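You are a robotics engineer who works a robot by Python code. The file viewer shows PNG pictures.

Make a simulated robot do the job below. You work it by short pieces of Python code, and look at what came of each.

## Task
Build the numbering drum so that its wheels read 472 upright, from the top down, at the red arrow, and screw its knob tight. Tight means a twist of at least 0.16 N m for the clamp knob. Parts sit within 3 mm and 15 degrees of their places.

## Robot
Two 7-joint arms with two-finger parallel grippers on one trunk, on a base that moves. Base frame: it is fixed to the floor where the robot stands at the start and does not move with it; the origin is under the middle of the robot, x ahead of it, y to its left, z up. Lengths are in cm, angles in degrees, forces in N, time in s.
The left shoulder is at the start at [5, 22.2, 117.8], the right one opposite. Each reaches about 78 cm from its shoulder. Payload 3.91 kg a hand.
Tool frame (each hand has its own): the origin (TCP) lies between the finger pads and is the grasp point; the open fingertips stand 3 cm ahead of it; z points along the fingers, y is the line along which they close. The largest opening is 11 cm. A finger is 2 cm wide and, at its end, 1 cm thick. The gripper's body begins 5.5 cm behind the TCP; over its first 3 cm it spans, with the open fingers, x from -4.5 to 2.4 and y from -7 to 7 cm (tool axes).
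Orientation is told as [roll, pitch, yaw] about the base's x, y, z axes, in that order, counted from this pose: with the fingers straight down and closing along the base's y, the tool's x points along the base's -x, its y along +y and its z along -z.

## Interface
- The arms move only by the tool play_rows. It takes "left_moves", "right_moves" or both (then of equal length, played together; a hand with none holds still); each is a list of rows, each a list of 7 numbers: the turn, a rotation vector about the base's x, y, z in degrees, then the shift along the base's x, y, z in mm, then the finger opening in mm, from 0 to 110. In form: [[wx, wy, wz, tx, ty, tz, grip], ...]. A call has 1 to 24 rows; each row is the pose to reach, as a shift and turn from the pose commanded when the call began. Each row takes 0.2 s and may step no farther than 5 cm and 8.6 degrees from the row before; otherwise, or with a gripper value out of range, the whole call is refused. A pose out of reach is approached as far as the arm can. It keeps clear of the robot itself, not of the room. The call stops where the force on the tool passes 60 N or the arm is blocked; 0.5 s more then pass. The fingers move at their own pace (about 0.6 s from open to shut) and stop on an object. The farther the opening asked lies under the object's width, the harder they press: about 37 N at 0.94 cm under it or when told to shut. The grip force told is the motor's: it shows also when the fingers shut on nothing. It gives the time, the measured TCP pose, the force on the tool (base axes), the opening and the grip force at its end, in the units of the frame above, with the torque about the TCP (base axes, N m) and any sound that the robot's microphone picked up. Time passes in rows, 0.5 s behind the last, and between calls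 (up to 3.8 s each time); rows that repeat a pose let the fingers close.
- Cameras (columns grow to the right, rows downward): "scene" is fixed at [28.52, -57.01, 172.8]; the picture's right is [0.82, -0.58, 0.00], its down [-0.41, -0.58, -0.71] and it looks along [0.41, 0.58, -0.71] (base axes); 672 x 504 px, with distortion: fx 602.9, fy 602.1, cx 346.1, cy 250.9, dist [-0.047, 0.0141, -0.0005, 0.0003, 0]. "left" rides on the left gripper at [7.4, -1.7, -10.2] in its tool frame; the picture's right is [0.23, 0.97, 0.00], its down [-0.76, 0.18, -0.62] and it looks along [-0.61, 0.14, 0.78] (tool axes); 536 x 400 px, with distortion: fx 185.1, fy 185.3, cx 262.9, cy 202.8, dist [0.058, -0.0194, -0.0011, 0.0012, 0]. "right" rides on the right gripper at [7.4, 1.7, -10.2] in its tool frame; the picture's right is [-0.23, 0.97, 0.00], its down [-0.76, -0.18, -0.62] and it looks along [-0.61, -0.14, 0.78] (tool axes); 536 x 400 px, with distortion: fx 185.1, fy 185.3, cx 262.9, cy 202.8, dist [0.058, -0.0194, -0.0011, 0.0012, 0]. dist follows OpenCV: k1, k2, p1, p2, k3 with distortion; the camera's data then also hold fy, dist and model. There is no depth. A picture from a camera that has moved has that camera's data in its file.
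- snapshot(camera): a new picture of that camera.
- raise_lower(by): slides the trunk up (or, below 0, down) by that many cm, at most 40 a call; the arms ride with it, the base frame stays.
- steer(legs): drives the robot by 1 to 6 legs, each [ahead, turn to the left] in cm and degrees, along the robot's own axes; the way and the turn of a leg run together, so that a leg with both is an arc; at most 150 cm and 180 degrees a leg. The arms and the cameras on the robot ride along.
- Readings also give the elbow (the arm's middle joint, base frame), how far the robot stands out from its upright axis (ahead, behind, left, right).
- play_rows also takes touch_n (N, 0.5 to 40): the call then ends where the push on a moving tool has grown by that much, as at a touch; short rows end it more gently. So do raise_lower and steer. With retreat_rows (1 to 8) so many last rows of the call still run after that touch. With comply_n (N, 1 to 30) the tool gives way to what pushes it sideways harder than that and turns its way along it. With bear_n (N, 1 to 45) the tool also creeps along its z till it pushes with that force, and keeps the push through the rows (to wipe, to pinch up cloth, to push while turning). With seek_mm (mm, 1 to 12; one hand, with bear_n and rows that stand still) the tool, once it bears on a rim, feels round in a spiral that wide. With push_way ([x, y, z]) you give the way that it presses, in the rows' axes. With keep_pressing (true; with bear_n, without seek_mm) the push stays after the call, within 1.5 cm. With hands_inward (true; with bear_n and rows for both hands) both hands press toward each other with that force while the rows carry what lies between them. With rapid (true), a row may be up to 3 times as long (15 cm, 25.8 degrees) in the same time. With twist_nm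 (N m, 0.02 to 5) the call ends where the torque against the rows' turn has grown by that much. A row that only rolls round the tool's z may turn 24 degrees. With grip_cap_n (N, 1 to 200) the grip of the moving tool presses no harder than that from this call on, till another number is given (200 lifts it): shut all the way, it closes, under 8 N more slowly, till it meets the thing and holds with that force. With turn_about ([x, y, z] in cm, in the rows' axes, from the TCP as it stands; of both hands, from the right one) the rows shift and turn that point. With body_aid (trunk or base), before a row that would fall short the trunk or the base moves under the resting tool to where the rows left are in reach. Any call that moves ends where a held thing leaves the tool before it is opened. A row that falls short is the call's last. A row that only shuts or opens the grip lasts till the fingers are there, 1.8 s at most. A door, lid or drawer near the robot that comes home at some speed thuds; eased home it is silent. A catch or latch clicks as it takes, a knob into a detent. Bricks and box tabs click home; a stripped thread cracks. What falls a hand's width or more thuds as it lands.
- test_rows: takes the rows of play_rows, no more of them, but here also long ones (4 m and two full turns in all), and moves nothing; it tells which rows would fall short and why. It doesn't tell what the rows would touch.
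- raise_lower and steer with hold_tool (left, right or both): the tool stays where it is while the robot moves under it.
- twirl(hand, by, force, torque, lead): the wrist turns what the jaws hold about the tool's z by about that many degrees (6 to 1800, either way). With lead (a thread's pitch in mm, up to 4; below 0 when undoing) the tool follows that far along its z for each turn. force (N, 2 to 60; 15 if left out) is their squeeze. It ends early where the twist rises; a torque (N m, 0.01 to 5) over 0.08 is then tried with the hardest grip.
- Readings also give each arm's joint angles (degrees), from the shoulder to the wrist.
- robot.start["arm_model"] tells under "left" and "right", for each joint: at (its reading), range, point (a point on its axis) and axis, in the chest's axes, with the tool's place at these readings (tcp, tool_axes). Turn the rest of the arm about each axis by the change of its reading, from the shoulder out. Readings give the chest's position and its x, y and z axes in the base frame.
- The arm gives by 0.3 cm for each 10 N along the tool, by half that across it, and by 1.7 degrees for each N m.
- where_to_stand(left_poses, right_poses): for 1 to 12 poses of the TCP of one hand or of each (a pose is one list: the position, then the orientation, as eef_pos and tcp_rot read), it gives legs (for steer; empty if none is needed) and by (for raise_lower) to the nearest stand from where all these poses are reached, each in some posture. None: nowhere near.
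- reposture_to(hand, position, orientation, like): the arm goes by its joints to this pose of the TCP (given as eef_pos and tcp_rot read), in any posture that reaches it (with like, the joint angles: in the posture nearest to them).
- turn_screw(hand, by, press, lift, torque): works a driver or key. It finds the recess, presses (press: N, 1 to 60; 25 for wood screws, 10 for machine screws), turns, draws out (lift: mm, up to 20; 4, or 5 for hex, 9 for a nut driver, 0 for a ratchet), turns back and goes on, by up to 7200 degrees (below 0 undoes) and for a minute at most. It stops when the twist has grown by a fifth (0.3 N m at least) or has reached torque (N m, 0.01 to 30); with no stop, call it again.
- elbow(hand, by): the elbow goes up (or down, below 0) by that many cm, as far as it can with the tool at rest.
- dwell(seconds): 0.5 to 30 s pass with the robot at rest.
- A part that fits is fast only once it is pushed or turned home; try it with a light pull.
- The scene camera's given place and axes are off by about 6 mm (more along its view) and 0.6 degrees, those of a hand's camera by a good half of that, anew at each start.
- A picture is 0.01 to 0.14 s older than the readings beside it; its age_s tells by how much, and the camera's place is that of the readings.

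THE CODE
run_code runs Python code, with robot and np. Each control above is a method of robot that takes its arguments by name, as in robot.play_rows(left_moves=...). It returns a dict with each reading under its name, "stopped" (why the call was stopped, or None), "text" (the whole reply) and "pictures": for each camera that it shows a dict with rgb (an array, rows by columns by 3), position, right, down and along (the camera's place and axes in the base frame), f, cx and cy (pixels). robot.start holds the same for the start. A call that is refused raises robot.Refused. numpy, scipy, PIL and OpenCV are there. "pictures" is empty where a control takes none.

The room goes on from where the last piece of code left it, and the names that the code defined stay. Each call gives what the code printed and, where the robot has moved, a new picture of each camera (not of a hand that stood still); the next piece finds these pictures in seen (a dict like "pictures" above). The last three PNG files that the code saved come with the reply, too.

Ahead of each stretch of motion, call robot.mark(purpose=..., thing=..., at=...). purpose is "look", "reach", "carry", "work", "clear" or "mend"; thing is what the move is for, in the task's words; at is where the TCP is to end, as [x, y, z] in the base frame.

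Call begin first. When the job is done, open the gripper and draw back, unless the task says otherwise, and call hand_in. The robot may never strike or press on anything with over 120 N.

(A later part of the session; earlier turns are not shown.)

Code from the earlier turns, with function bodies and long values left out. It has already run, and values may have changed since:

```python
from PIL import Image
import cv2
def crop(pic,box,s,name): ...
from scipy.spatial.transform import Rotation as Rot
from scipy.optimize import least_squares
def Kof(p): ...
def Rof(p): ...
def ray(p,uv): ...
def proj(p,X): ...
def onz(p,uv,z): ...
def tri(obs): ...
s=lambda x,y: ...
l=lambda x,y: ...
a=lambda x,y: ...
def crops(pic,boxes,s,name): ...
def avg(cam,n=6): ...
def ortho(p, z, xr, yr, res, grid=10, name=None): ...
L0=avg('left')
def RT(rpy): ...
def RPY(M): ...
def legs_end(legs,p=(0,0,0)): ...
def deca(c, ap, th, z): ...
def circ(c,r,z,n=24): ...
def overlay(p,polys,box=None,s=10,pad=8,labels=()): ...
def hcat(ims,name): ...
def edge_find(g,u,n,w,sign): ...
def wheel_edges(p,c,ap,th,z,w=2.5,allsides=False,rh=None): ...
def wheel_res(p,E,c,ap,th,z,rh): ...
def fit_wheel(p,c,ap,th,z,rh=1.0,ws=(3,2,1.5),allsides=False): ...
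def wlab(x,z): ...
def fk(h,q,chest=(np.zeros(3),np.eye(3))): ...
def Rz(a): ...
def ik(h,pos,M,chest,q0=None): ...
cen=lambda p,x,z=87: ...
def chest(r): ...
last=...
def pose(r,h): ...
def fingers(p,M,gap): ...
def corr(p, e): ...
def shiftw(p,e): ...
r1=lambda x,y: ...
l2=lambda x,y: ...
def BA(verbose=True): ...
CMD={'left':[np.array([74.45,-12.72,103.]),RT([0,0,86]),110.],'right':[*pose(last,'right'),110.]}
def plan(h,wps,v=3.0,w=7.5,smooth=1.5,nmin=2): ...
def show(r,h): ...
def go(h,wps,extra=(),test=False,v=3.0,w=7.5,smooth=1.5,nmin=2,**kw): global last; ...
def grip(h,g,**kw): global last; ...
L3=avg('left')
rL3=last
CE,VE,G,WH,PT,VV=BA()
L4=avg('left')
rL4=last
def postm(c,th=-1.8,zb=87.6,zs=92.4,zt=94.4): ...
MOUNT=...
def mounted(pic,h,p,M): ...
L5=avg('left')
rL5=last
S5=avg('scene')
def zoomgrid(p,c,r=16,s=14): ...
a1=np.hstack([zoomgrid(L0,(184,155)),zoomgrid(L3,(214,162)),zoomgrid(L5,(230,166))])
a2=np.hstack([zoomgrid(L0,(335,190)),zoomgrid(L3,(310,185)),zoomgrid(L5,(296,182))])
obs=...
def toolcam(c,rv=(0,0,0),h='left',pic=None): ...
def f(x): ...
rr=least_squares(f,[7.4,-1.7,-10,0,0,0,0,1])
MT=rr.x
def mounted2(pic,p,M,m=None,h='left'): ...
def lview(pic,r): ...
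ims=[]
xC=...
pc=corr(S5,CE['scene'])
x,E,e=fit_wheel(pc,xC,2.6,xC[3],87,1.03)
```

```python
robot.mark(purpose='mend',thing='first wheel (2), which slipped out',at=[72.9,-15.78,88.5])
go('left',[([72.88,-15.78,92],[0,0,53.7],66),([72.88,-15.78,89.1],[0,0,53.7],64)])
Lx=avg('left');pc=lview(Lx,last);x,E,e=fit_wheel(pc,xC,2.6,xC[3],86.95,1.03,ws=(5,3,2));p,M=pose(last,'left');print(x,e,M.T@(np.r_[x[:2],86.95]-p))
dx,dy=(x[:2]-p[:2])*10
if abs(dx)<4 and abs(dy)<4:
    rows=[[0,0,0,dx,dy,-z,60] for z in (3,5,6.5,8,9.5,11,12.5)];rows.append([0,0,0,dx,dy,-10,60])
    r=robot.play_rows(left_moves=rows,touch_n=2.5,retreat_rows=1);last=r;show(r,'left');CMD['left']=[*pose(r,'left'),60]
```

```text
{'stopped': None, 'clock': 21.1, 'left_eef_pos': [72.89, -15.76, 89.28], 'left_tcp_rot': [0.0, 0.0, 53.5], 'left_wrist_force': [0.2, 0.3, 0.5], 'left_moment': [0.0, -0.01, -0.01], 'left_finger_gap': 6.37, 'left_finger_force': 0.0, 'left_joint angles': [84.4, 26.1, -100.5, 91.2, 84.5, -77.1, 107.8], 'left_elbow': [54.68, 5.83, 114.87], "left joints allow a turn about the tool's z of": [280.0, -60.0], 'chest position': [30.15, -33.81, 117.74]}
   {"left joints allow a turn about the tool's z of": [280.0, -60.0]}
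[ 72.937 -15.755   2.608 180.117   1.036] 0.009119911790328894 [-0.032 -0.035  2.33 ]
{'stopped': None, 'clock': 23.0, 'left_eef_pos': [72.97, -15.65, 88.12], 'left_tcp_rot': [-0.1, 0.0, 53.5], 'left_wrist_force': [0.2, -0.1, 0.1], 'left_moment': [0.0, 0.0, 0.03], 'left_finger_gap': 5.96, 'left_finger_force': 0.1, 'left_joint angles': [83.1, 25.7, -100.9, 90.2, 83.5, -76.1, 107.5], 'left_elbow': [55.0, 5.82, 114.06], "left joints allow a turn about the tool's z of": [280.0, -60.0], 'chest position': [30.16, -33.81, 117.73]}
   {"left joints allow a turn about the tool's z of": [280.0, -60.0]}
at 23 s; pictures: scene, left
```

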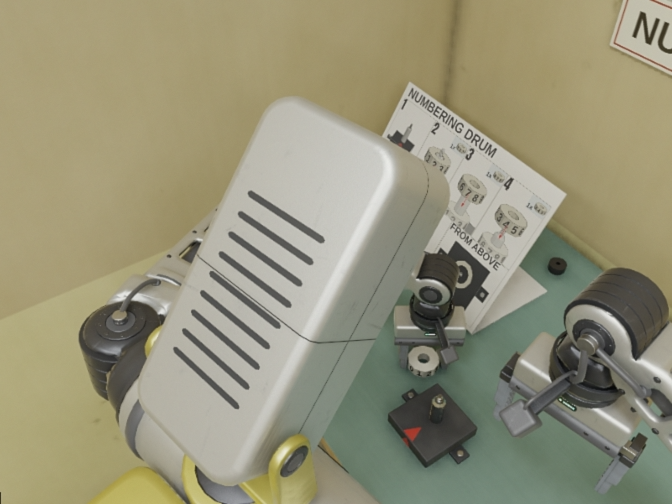

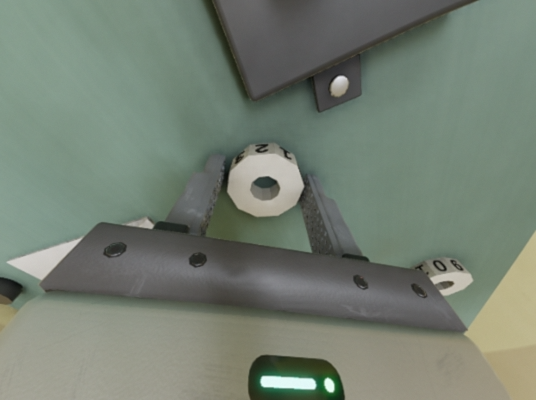

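```python
grip('left',30)
L6=avg('left');rL6=last;pc=lview(L6,last);x,E,e=fit_wheel(pc,xC,2.6,xC[3],86.95,1.03,ws=(5,3,2));p,M=pose(last,'left');print(x,e,M.T@(np.r_[x[:2],86.95]-p))
robot.mark(purpose='carry',thing='first wheel (2) onto the post',at=[66.75,-25.85,90.7])
r=go('left',[([72.95,-15.7,93],[0,0,48],30),([71,-19,98.6],[0,0,14],30),([66.72,-25.85,98.4],[0,0,-19.8],30)],v=2.6,w=7)
L7=avg('left');rL7=last
hcat([overlay(L6,[],box=(195,110,340,240),s=6),overlay(L7,[],box=(195,110,340,240),s=6)],'a.png')
```

```text
{'stopped': None, 'clock': 23.6, 'left_eef_pos': [72.97, -15.64, 88.13], 'left_tcp_rot': [-0.2, 0.0, 53.8], 'left_wrist_force': [0.4, -0.5, 0.1], 'left_mean force': [-0.39, -0.01, -0.38], 'left_moment': [-0.02, 0.0, 0.02], 'left_finger_gap': 5.09, 'left_finger_force': 36.6, 'left_joint angles': [83.1, 25.7, -100.9, 90.2, 83.5, -76.1, 107.5], 'left_elbow': [55.08, 5.52, 114.06], "left joints allow a turn about the tool's z of": [280.0, -60.0], 'chest position': [30.16, -33.81, 117.73]}
   {'left_mean force': [-0.39, -0.01, -0.38], 'right_mean force': [-0.03, 0.04, 0.11], "left joints allow a turn about the tool's z of": [280.0, -60.0]}
[ 72.976 -15.675   2.586 179.934   1.034] 0.012392230579723051 [ 0.025 -0.021  1.18 ]
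{'stopped': None, 'clock': 26.9, 'left_eef_pos': [66.51, -25.73, 98.32], 'left_tcp_rot': [0.3, 0.2, -19.7], 'left_wrist_force': [0.5, 0.0, -0.5], 'left_moment': [0.0, 0.04, 0.0], 'left_finger_gap': 5.09, 'left_finger_force': 36.7, 'left_joint angles': [93.0, 16.4, -94.1, 104.1, 92.0, -86.5, 55.9], 'left_elbow': [57.29, 1.55, 119.67], "left joints allow a turn about the tool's z of": [220.0, -120.0], 'chest position': [30.16, -33.81, 117.76]}
   {"left joints allow a turn about the tool's z of": [220.0, -120.0]}
at 27 s; pictures: scene, left, a.png
```

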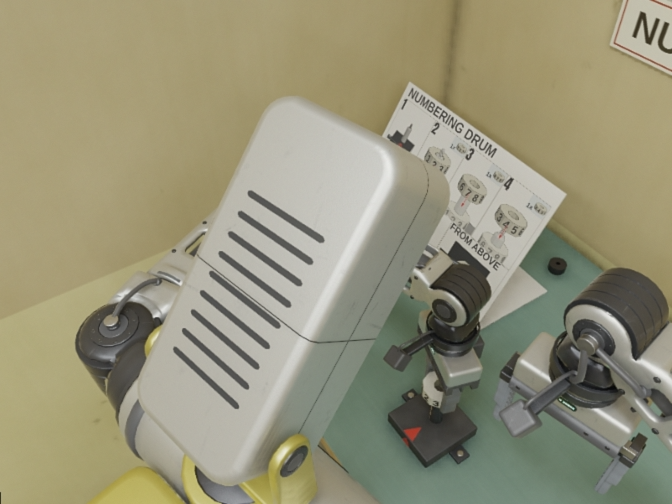

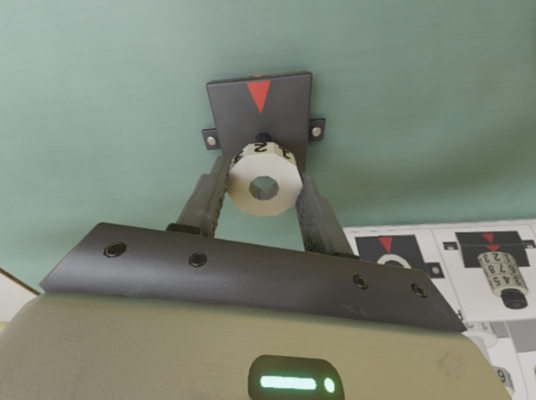

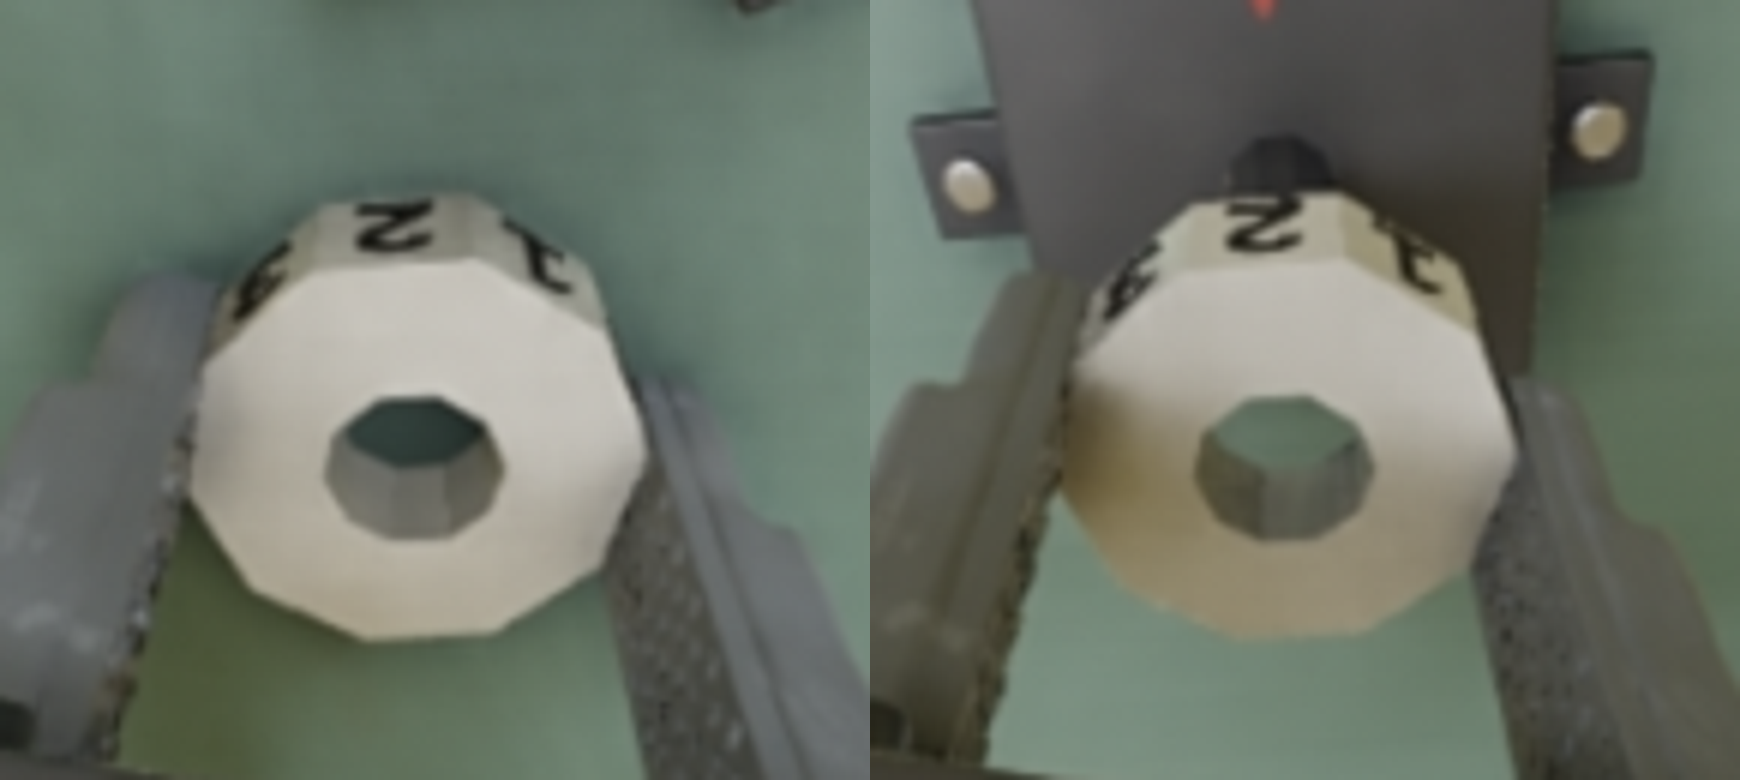

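```python
pc=lview(L7,rL7);p,M=pose(rL7,'left')
g7=lambda x,y:(195+(x-870)/6-.5,110+y/6-.5)
for dz in (0,-.4):
    sR=onz(pc,g7(968,185),85.95+dz);sL=onz(pc,g7(1599,130),85.95+dz);print(sR,sL,(sR+sL)/2,np.degrees(np.arctan2(*(sL-sR)[:2])),np.linalg.norm(sL-sR))
    x,E,e=fit_wheel(pc,p[:2],2.6,106.4,p[2]-1.18+dz,1.03,ws=(5,3,2));print('wheel',x,e)
im1=overlay(pc,postm([66.75,-25.85])[1:2]+[np.array([PT['arrow'],PT['arrowL'],PT['arrowR']])],box=(235,70,295,160),s=10)
R7=avg('right');S7=avg('scene')
def heldm(p,M,th,zt=1.18,h=1.6): return [deca(p,2.6,th,p[2]-zt),deca(p,2.6,th,p[2]-zt-h)]
im2=overlay(corr(R7,CE['right']),postm([66.75,-25.85])[1:]+heldm(p,M,106.4),s=700,pad=6)
im3=overlay(corr(S7,CE['scene']),postm([66.75,-25.85])[1:]+heldm(p,M,106.4),s=900,pad=6)
hcat([im1,im2,im3],'a.png')
```

```text
[ 66.479 -31.958  85.95 ] [ 66.803 -19.591  85.95 ] [ 66.641 -25.774  85.95 ] 1.5020877674208313 12.371362116295542
wheel [ 66.467 -25.729   2.587 105.381   1.039] 0.01955367155143728
[ 66.611 -32.083  85.55 ] [ 66.942 -19.492  85.55 ] [ 66.776 -25.788  85.55 ] 1.5020877674209019 12.595559282069804
wheel [ 66.734 -25.758   2.685 104.962   1.076] 0.01742940045139263
at 27 s; pictures: a.png
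```

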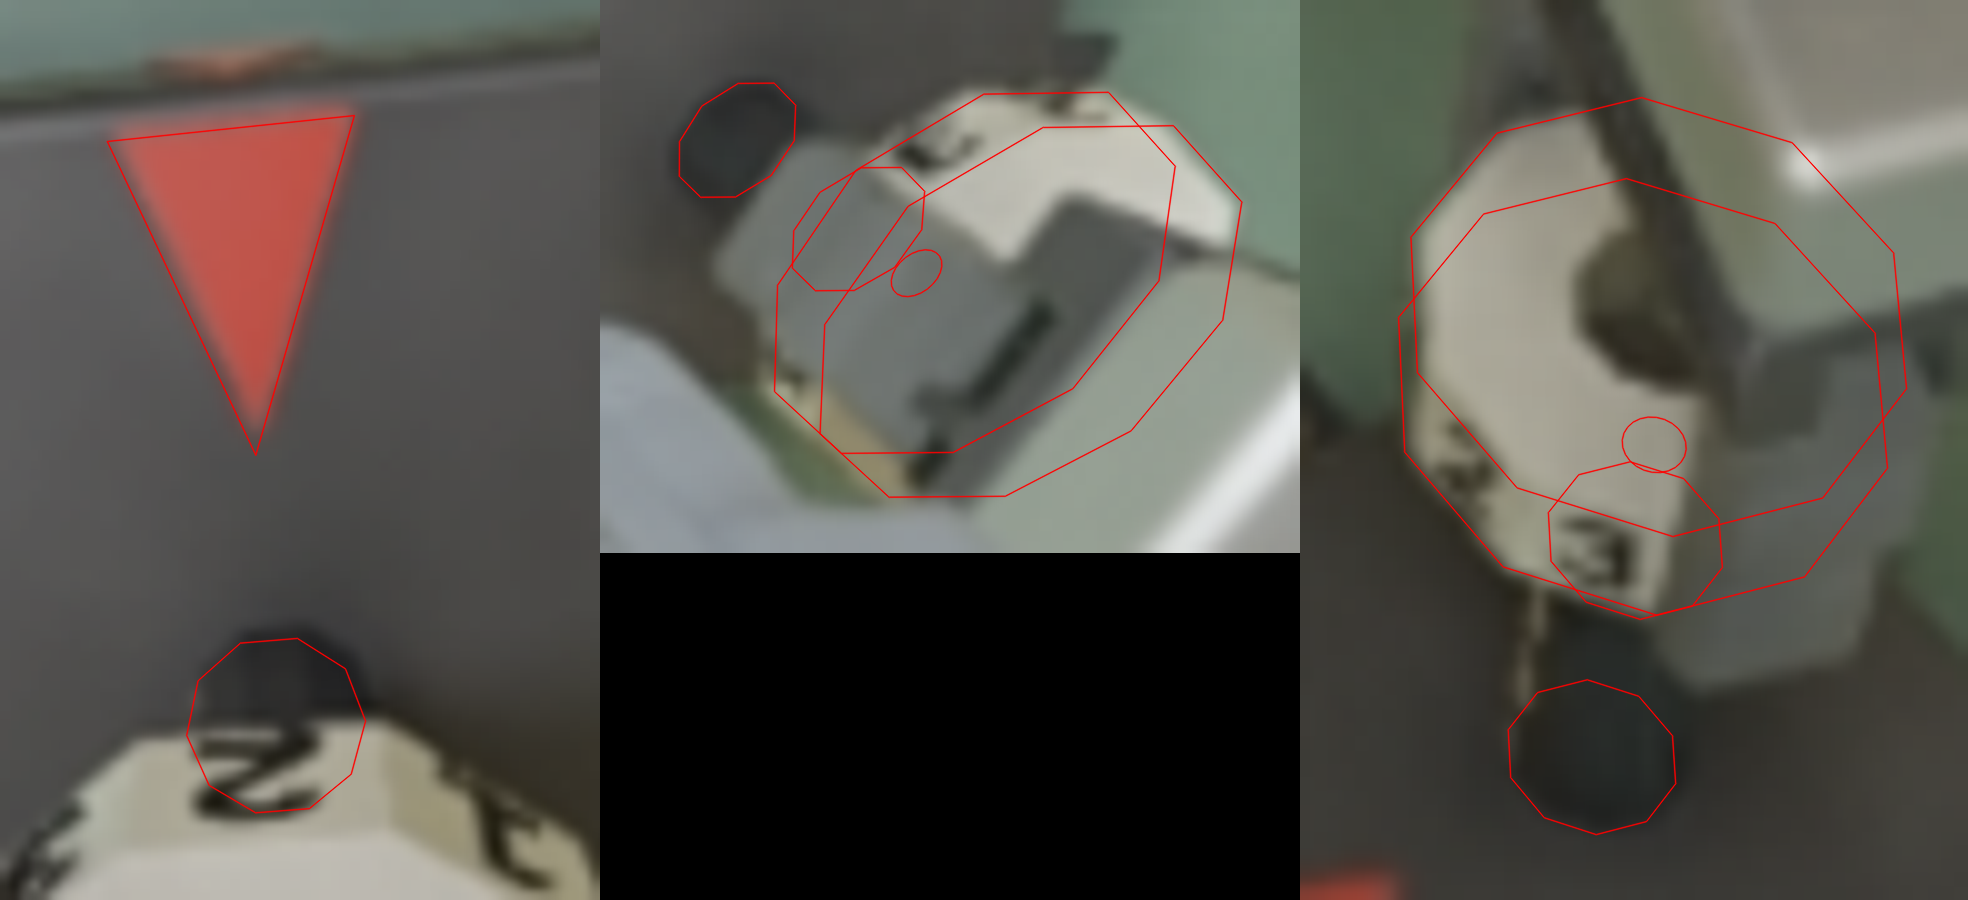

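```python
c=CMD['left'][0]+[.13,-.04,0]
r=go('left',[([c[0],c[1],97],[0,0,-19.4],30),([c[0],c[1],89.9],[0,0,-19.4],30)],v=.5,smooth=.3,touch_n=8)
L8=avg('left');rL8=last
hcat([overlay(L8,[],box=(180,90,350,240),s=7)],'a.png')
```

```text
{'stopped': "stopped in row 19 (left hand): the force on the tool changed by as much as was asked; the commanded pose now lies on the row's line, as far along as the tool got", 'clock': 31.3, 'left_eef_pos': [66.8, -25.81, 90.54], 'left_tcp_rot': [0.0, -0.1, -19.4], 'left_wrist_force': [1.1, 0.8, 0.9], 'left_moment': [0.03, -0.03, -0.01], 'left_finger_gap': 5.09, 'left_finger_force': 37.0, 'left_joint angles': [85.7, 15.4, -100.9, 101.5, 83.3, -78.9, 55.6], 'left_elbow': [57.47, 1.06, 115.17], "left joints allow a turn about the tool's z of": [220.0, -130.0], 'chest position': [30.22, -33.81, 117.75]}
   {"left joints allow a turn about the tool's z of": [220.0, -130.0], 'stopped in row 19 (left hand)': "the force on the tool changed by as much as was asked; the commanded pose now lies on the row's line, as far along as the tool got"}
at 31 s; pictures: scene, left, a.png
```

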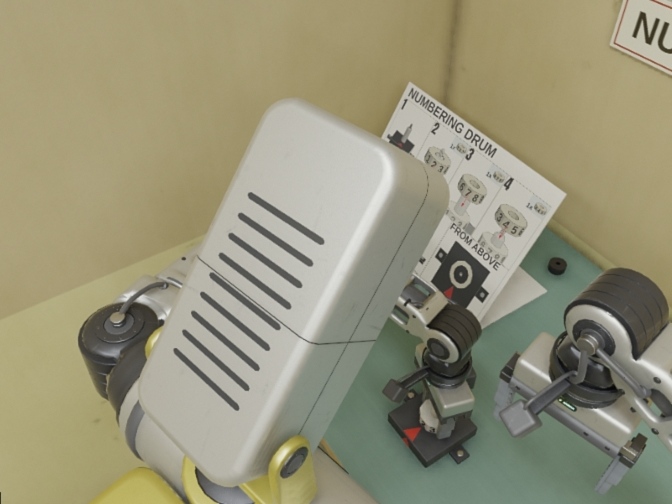

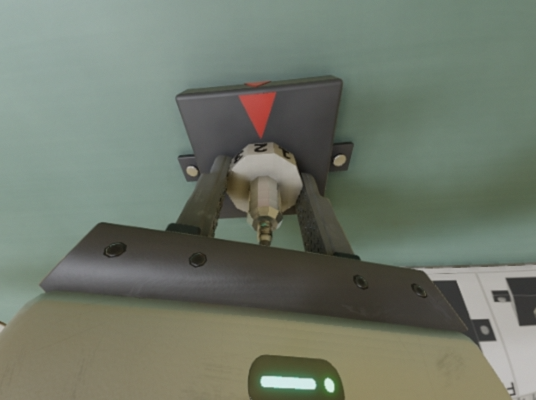

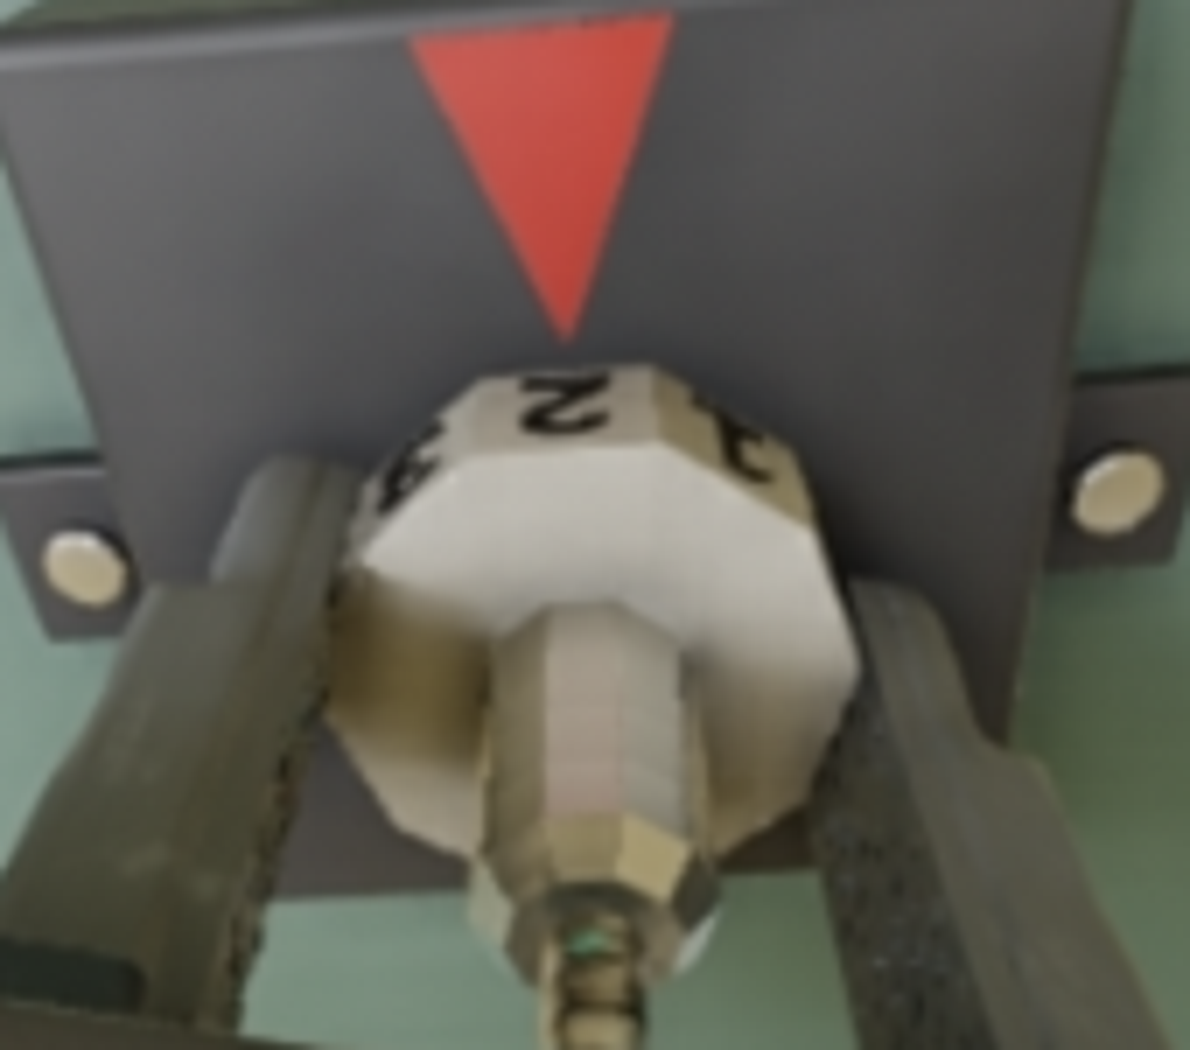

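```python
def arrow_pts(p):
    rgb=p['rgb'].astype(float);red=rgb[...,0]-rgb[...,1]
    pc=proj(p,PT['arrow']*.34+PT['arrowL']*.33+PT['arrowR']*.33)
    up=cv2.resize(red,None,fx=6,fy=6,interpolation=cv2.INTER_CUBIC);cu=((pc+.5)*6).astype(int)
    m=(up>up[cu[1],cu[0]]*.5).astype(np.uint8);n,lab=cv2.connectedComponents(m);m=(lab==lab[cu[1],cu[0]])
    ys,xs=np.nonzero(m);return np.c_[(xs+.5)/6-.5,(ys+.5)/6-.5]
def arrow_on(p,z):
    X=onz(p,arrow_pts(p),z)[:,:2].astype('f4');hull=cv2.convexHull(X-X.mean(0));m=cv2.moments(hull)
    return np.array([m['m10']/m['m00'],m['m01']/m['m00']])+X.mean(0),m['m00']
p7,p8=lview(L7,rL7),lview(L8,rL8)
for z in (87.2,87.5,87.8): print(z,arrow_on(p7,z),arrow_on(p8,z))
g8=lambda x,y:(180+x/7-.5,90+y/7-.5)
print(tri([(p7,g7(968,185)),(p8,g8(85,568))]),tri([(p7,g7(1599,130)),(p8,g8(1118,491)),(lview(L3,rL3),(415,83.5)),(lview(L6,rL6),(339.5,85.5)),(lview(L5,rL5),(288.5,73))]))
x,E,e=fit_wheel(p8,[66.8,-25.8],2.6,106.4,90.54-1.18,0,ws=(3,2),allsides=True);print(x)
c=x[:2]
hcat([overlay(p8,[deca(c,x[2],x[3],89.36),deca(c,x[2],x[3],87.76),deca(c,1,x[3],92.4),circ(c,.6,92.9),circ(c,.3,94.3)],box=(215,130,315,260),s=8),overlay(p8,[],box=(240,195,290,260),s=16)],'a.png')
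```

```text
87.2 (array([ 62.131, -25.642]), 3.0977490047735046) (array([ 62.236, -25.695]), 3.1954481391039735)
87.5 (array([ 62.088, -25.633]), 3.0091319406456023) (array([ 62.171, -25.681]), 3.049821407192212)
87.8 (array([ 62.045, -25.624]), 2.921800810177956) (array([ 62.105, -25.667]), 2.9075939337999444)
(array([ 66.3  , -31.751,  86.545]), [array([0.215, 0.152]), array([-0.316, -0.192])]) (array([ 66.929, -19.582,  85.814]), [array([-0.27 ,  0.723]), array([-0.698, -0.356]), array([0.184, 0.149]), array([-0.293, -0.589]), array([0.992, 0.738])])
[ 66.741 -25.833   2.615 105.955   0.   ]
at 31 s; pictures: a.png
```

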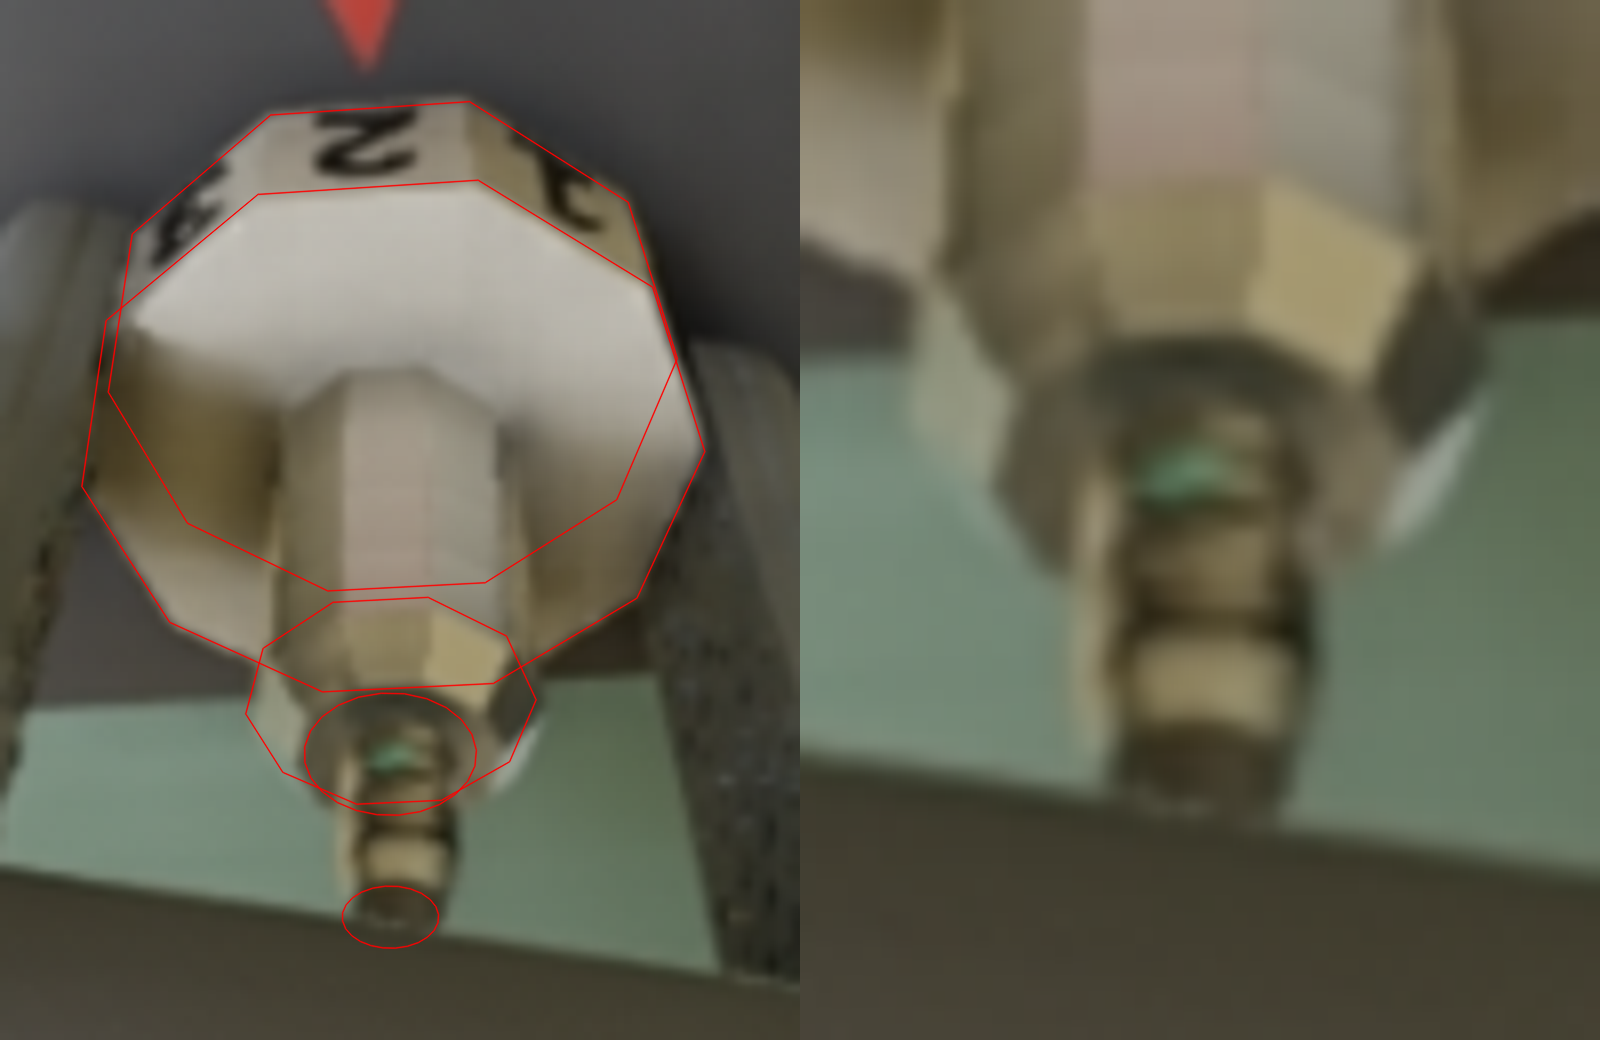

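```python
POST=np.array([66.83,-25.83])
robot.mark(purpose='clear',thing='first wheel (2)',at=[66.8,-25.8,98.5])
grip('left',66)
robot.mark(purpose='reach',thing='second wheel (to read 7)',at=[60.05,3.55,88.2])
r=go('left',[([66.8,-25.8,99.6],[0,0,-19.4],66),([60.05,3.55,96],[0,0,-35.5],68),([60.05,3.55,89.6],[0,0,-35.5],68)],v=3.2,smooth=1.2)
def measure(c,th,z=86.95):
    Lx=avg('left');pc=lview(Lx,last);x,E,e=fit_wheel(pc,c,2.6,th,z,1.03,ws=(6,3,2));p,M=pose(last,'left');print('wheel',x,e,'in tool',M.T@(np.r_[x[:2],z]-p))
    hcat([overlay(pc,[deca(x,x[2],x[3],z)],s=800,pad=25,labels=wlab(x,z))],'a.png')
    return x,p
xB,p=measure([60.05,3.55],270.5)
```

```text
{'stopped': None, 'clock': 31.8, 'left_eef_pos': [66.76, -25.89, 90.54], 'left_tcp_rot': [0.0, -0.1, -19.4], 'left_wrist_force': [0.0, 0.3, 0.2], 'left_mean force': [0.15, 0.17, 0.09], 'left_moment': [0.04, 0.03, 0.0], 'left_finger_gap': 6.62, 'left_finger_force': 0.2, 'left_joint angles': [85.7, 15.3, -100.9, 101.6, 83.3, -79.0, 55.8], 'left_elbow': [57.64, 0.82, 115.35], "left joints allow a turn about the tool's z of": [220.0, -130.0], 'chest position': [30.23, -33.81, 117.76]}
   {'left_mean force': [0.15, 0.17, 0.09], 'right_mean force': [-0.19, 0.06, -0.02], "left joints allow a turn about the tool's z of": [220.0, -130.0]}
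{'stopped': None, 'clock': 35.4, 'left_eef_pos': [60.1, 3.27, 89.62], 'left_tcp_rot': [-0.1, 0.3, -35.3], 'left_wrist_force': [-0.1, 1.0, 0.0], 'left_moment': [-0.01, 0.02, 0.02], 'left_finger_gap': 6.62, 'left_finger_force': 0.1, 'left_joint angles': [83.9, 69.3, -101.3, 116.4, 80.4, -76.1, 1.2], 'left_elbow': [36.79, 18.27, 116.02], "left joints allow a turn about the tool's z of": [170.0, -170.0], 'chest position': [30.09, -33.76, 117.73]}
   {"left joints allow a turn about the tool's z of": [170.0, -170.0]}
wheel [ 59.908   3.907   2.605 270.17    1.029] 0.008469259093672798 in tool [0.511 0.414 2.672]
at 35 s; pictures: scene, left, a.png
```

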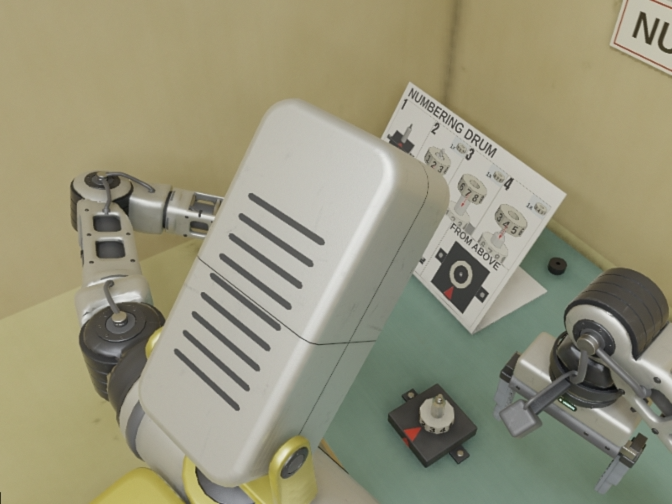

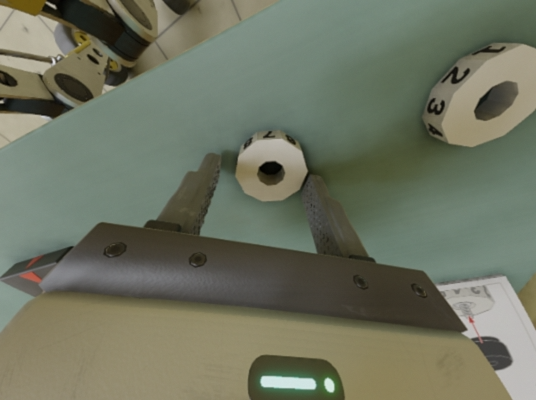

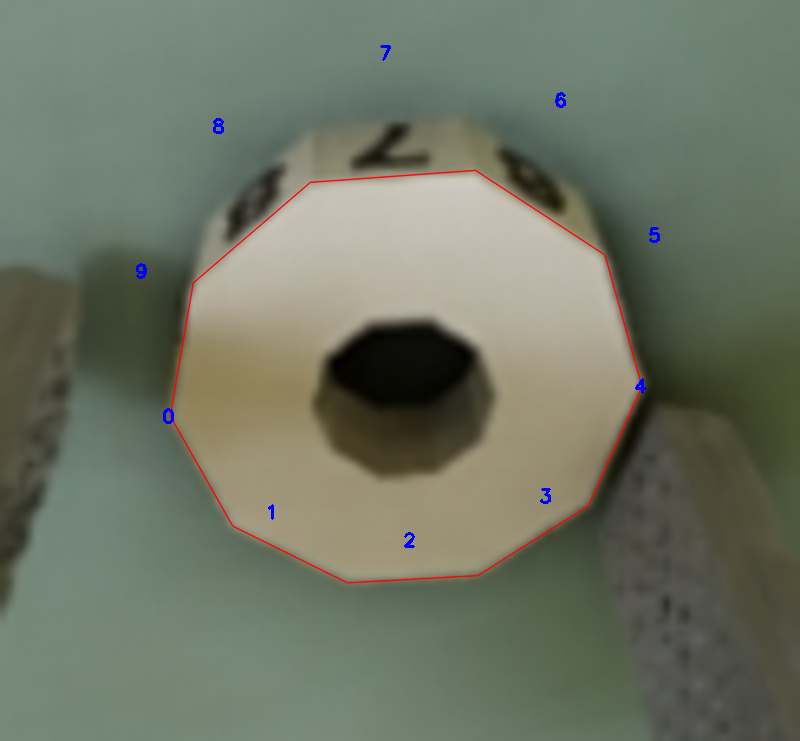

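```python
c=CMD['left'][0][:2]+(xB[:2]-p[:2])*.9
go('left',[([c[0],c[1],88.2],[0,0,-35.8],63)],touch_n=4,nmin=3)
if not last['stopped']:
    grip('left',30)
    x,p=measure(xB,270.2)
```

```text
{'stopped': None, 'clock': 36.5, 'left_eef_pos': [59.87, 3.85, 88.15], 'left_tcp_rot': [-0.1, 0.2, -35.9], 'left_wrist_force': [-0.2, -1.4, -0.1], 'left_moment': [-0.02, -0.01, 0.01], 'left_finger_gap': 6.29, 'left_finger_force': 0.0, 'left_joint angles': [82.1, 69.6, -102.0, 115.3, 78.9, -74.1, -0.2], 'left_elbow': [36.55, 18.03, 115.48], "left joints allow a turn about the tool's z of": [170.0, -170.0], 'chest position': [30.09, -33.76, 117.73]}
   {"left joints allow a turn about the tool's z of": [170.0, -170.0]}
{'stopped': None, 'clock': 37.0, 'left_eef_pos': [59.87, 3.86, 88.14], 'left_tcp_rot': [-0.1, 0.2, -35.9], 'left_wrist_force': [0.9, -0.3, 0.4], 'left_mean force': [-0.43, -0.19, -0.29], 'left_moment': [0.02, -0.04, -0.02], 'left_finger_gap': 5.11, 'left_finger_force': 36.5, 'left_joint angles': [82.1, 69.6, -102.0, 115.3, 78.9, -74.0, -0.2], 'left_elbow': [36.55, 18.03, 115.48], "left joints allow a turn about the tool's z of": [170.0, -170.0], 'chest position': [30.09, -33.76, 117.73]}
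   {'left_mean force': [-0.43, -0.19, -0.29], 'right_mean force': [0.25, -0.36, 0.15], "left joints allow a turn about the tool's z of": [170.0, -170.0]}
wheel [ 59.85    3.833   2.58  270.23    1.03 ] 0.01165559750874845 in tool [-0.003 -0.032  1.19 ]
at 37 s; pictures: scene, left, a.png
```

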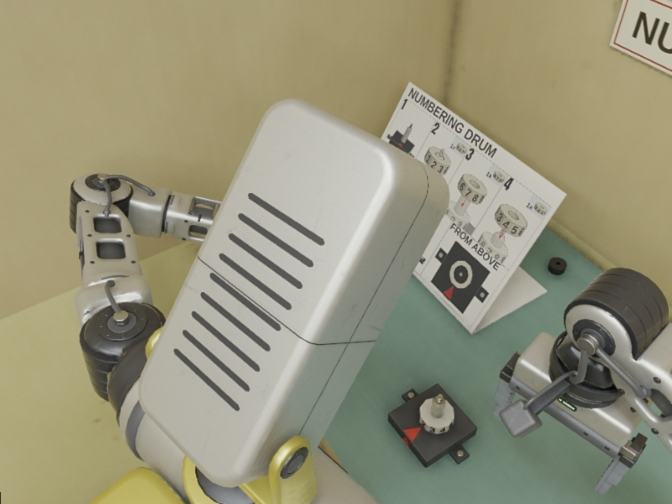

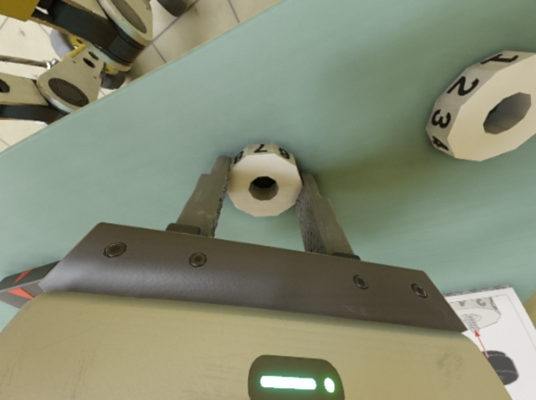

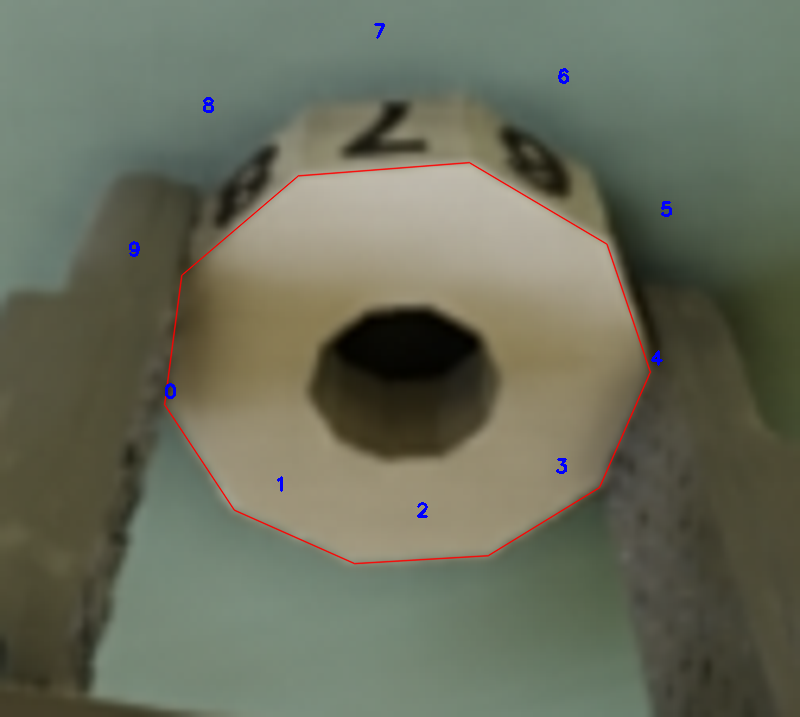

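```python
LB=avg('left');pc=lview(LB,last)
xA,E,e=fit_wheel(pc,onz(pc,(508,112),86.95),2.6,148.8,86.95,1.03,ws=(8,4,2));print('A',xA,e)
robot.mark(purpose='carry',thing='second wheel (7) onto the post',at=[66.8,-25.8,92.2])
c=CMD['left'][0]
r=go('left',[([c[0],c[1],92.5],[0,0,-35.8],30),([65,-18,98.8],[0,0,-23],30),([66.83,-25.83,98.3],[0,0,-19.4],30)],v=2.8)
def align(ztop):
    Lx=avg('left');pc=lview(Lx,last);p,M=pose(last,'left')
    x,E,e=fit_wheel(pc,p[:2],2.6,106.4,p[2]-1.18,1.03,ws=(5,3,2))
    ar,area=arrow_on(pc,87.73)
    post=ar+REFOFF
    print('wheel',x,e,'arrow',ar,area,'post',post,'shift',post-x[:2])
    hcat([overlay(pc,[deca(x,x[2],x[3],p[2]-1.18),deca(post,2.6,106.4,ztop)],box=(200,70,330,230),s=7)],'a.png')
    return post-x[:2],x
REFOFF=np.array([66.741,-25.833])-arrow_on(p8,87.73)[0];print(REFOFF)
if not last['stopped']: d,x=align(89.4)
```

```text
A [ 60.398  17.459   2.602 148.271   1.025] 0.009922593555164116
{'stopped': None, 'clock': 40.4, 'left_eef_pos': [66.82, -26.02, 98.44], 'left_tcp_rot': [-0.1, 0.0, -19.5], 'left_wrist_force': [0.1, 0.2, -0.4], 'left_moment': [0.02, 0.01, -0.01], 'left_finger_gap': 5.11, 'left_finger_force': 36.4, 'left_joint angles': [92.4, 16.3, -93.0, 103.5, 91.7, -87.2, 55.6], 'left_elbow': [57.51, 1.31, 118.76], "left joints allow a turn about the tool's z of": [220.0, -120.0], 'chest position': [30.09, -33.77, 117.71]}
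   {"left joints allow a turn about the tool's z of": [220.0, -120.0]}
[ 4.62  -0.163]
wheel [ 66.792 -26.046   2.583 105.24    1.041] 0.01927278665373311 arrow [ 62.104 -25.825] 2.978818974966998 post [ 66.724 -25.987] shift [-0.068  0.058]
at 40 s; pictures: scene, left, a.png
```

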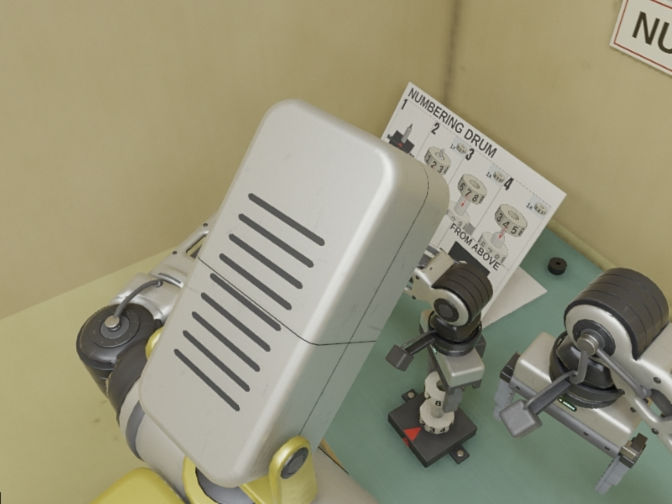

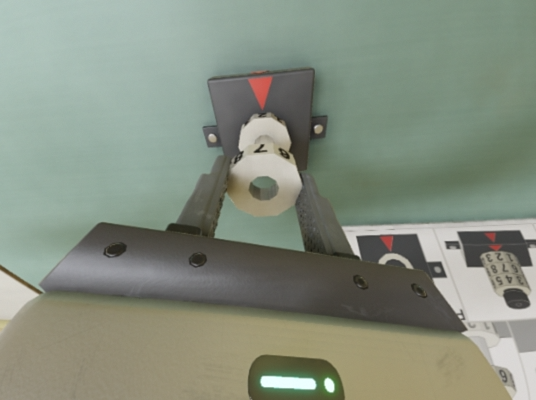

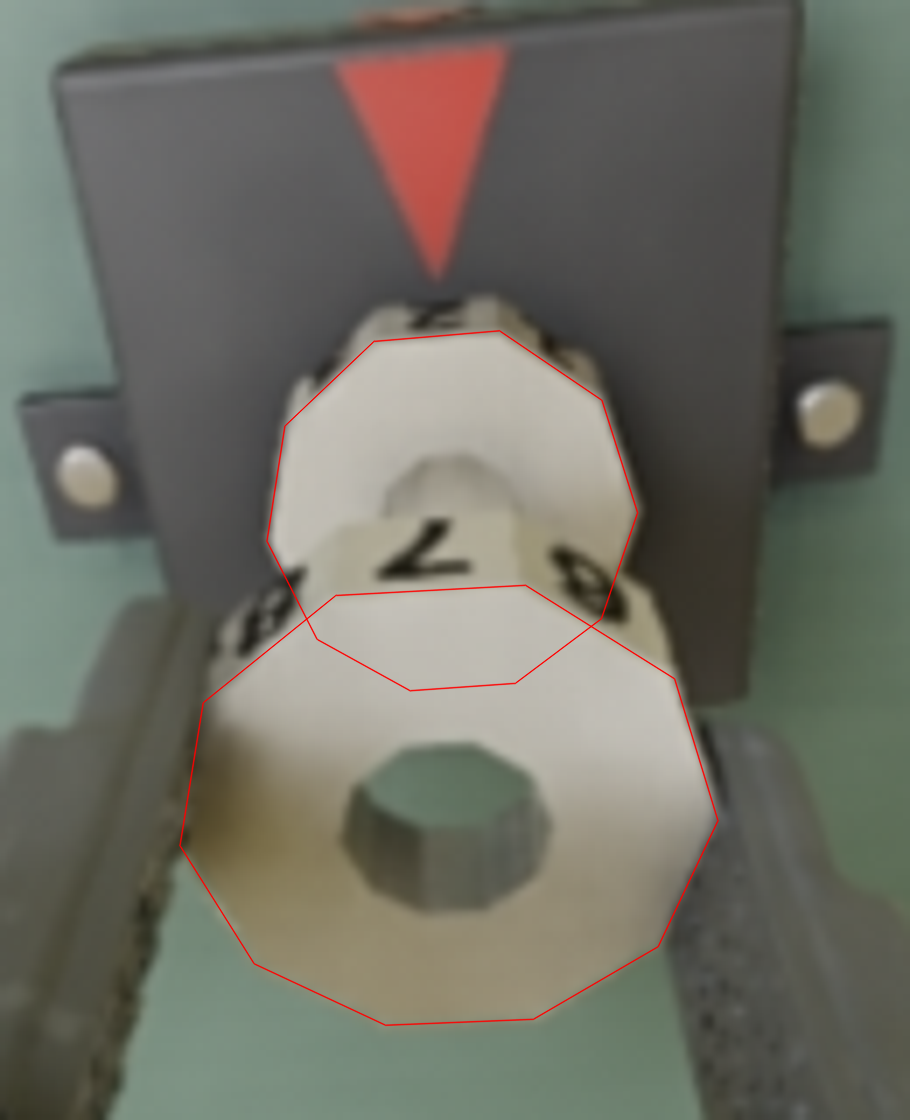

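```python
c=CMD['left'][0][:2]+d*.7
r=go('left',[([c[0],c[1],97],[0,0,-19.1],30),([c[0],c[1],91.6],[0,0,-19.1],30)],v=.5,smooth=.3,touch_n=8)
L9=avg('left');rL9=last
hcat([overlay(L9,[],box=(180,80,350,250),s=6),overlay(avg('scene'),[],box=(395,380,475,460),s=10)],'a.png')
```

```text
{'stopped': "stopped in row 15 (left hand): the force on the tool changed by as much as was asked; the commanded pose now lies on the row's line, as far along as the tool got", 'clock': 43.9, 'left_eef_pos': [66.8, -25.86, 92.36], 'left_tcp_rot': [0.0, -0.1, -19.0], 'left_wrist_force': [1.4, 2.5, 0.6], 'left_moment': [0.05, 0.02, 0.01], 'left_finger_gap': 5.11, 'left_finger_force': 37.1, 'left_joint angles': [87.0, 15.8, -98.6, 102.5, 84.9, -81.5, 56.2], 'left_elbow': [57.47, 1.12, 116.0], "left joints allow a turn about the tool's z of": [220.0, -120.0], 'chest position': [30.08, -33.74, 117.7]}
   {"left joints allow a turn about the tool's z of": [220.0, -120.0], 'stopped in row 15 (left hand)': "the force on the tool changed by as much as was asked; the commanded pose now lies on the row's line, as far along as the tool got"}
at 44 s; pictures: scene, left, a.png
```

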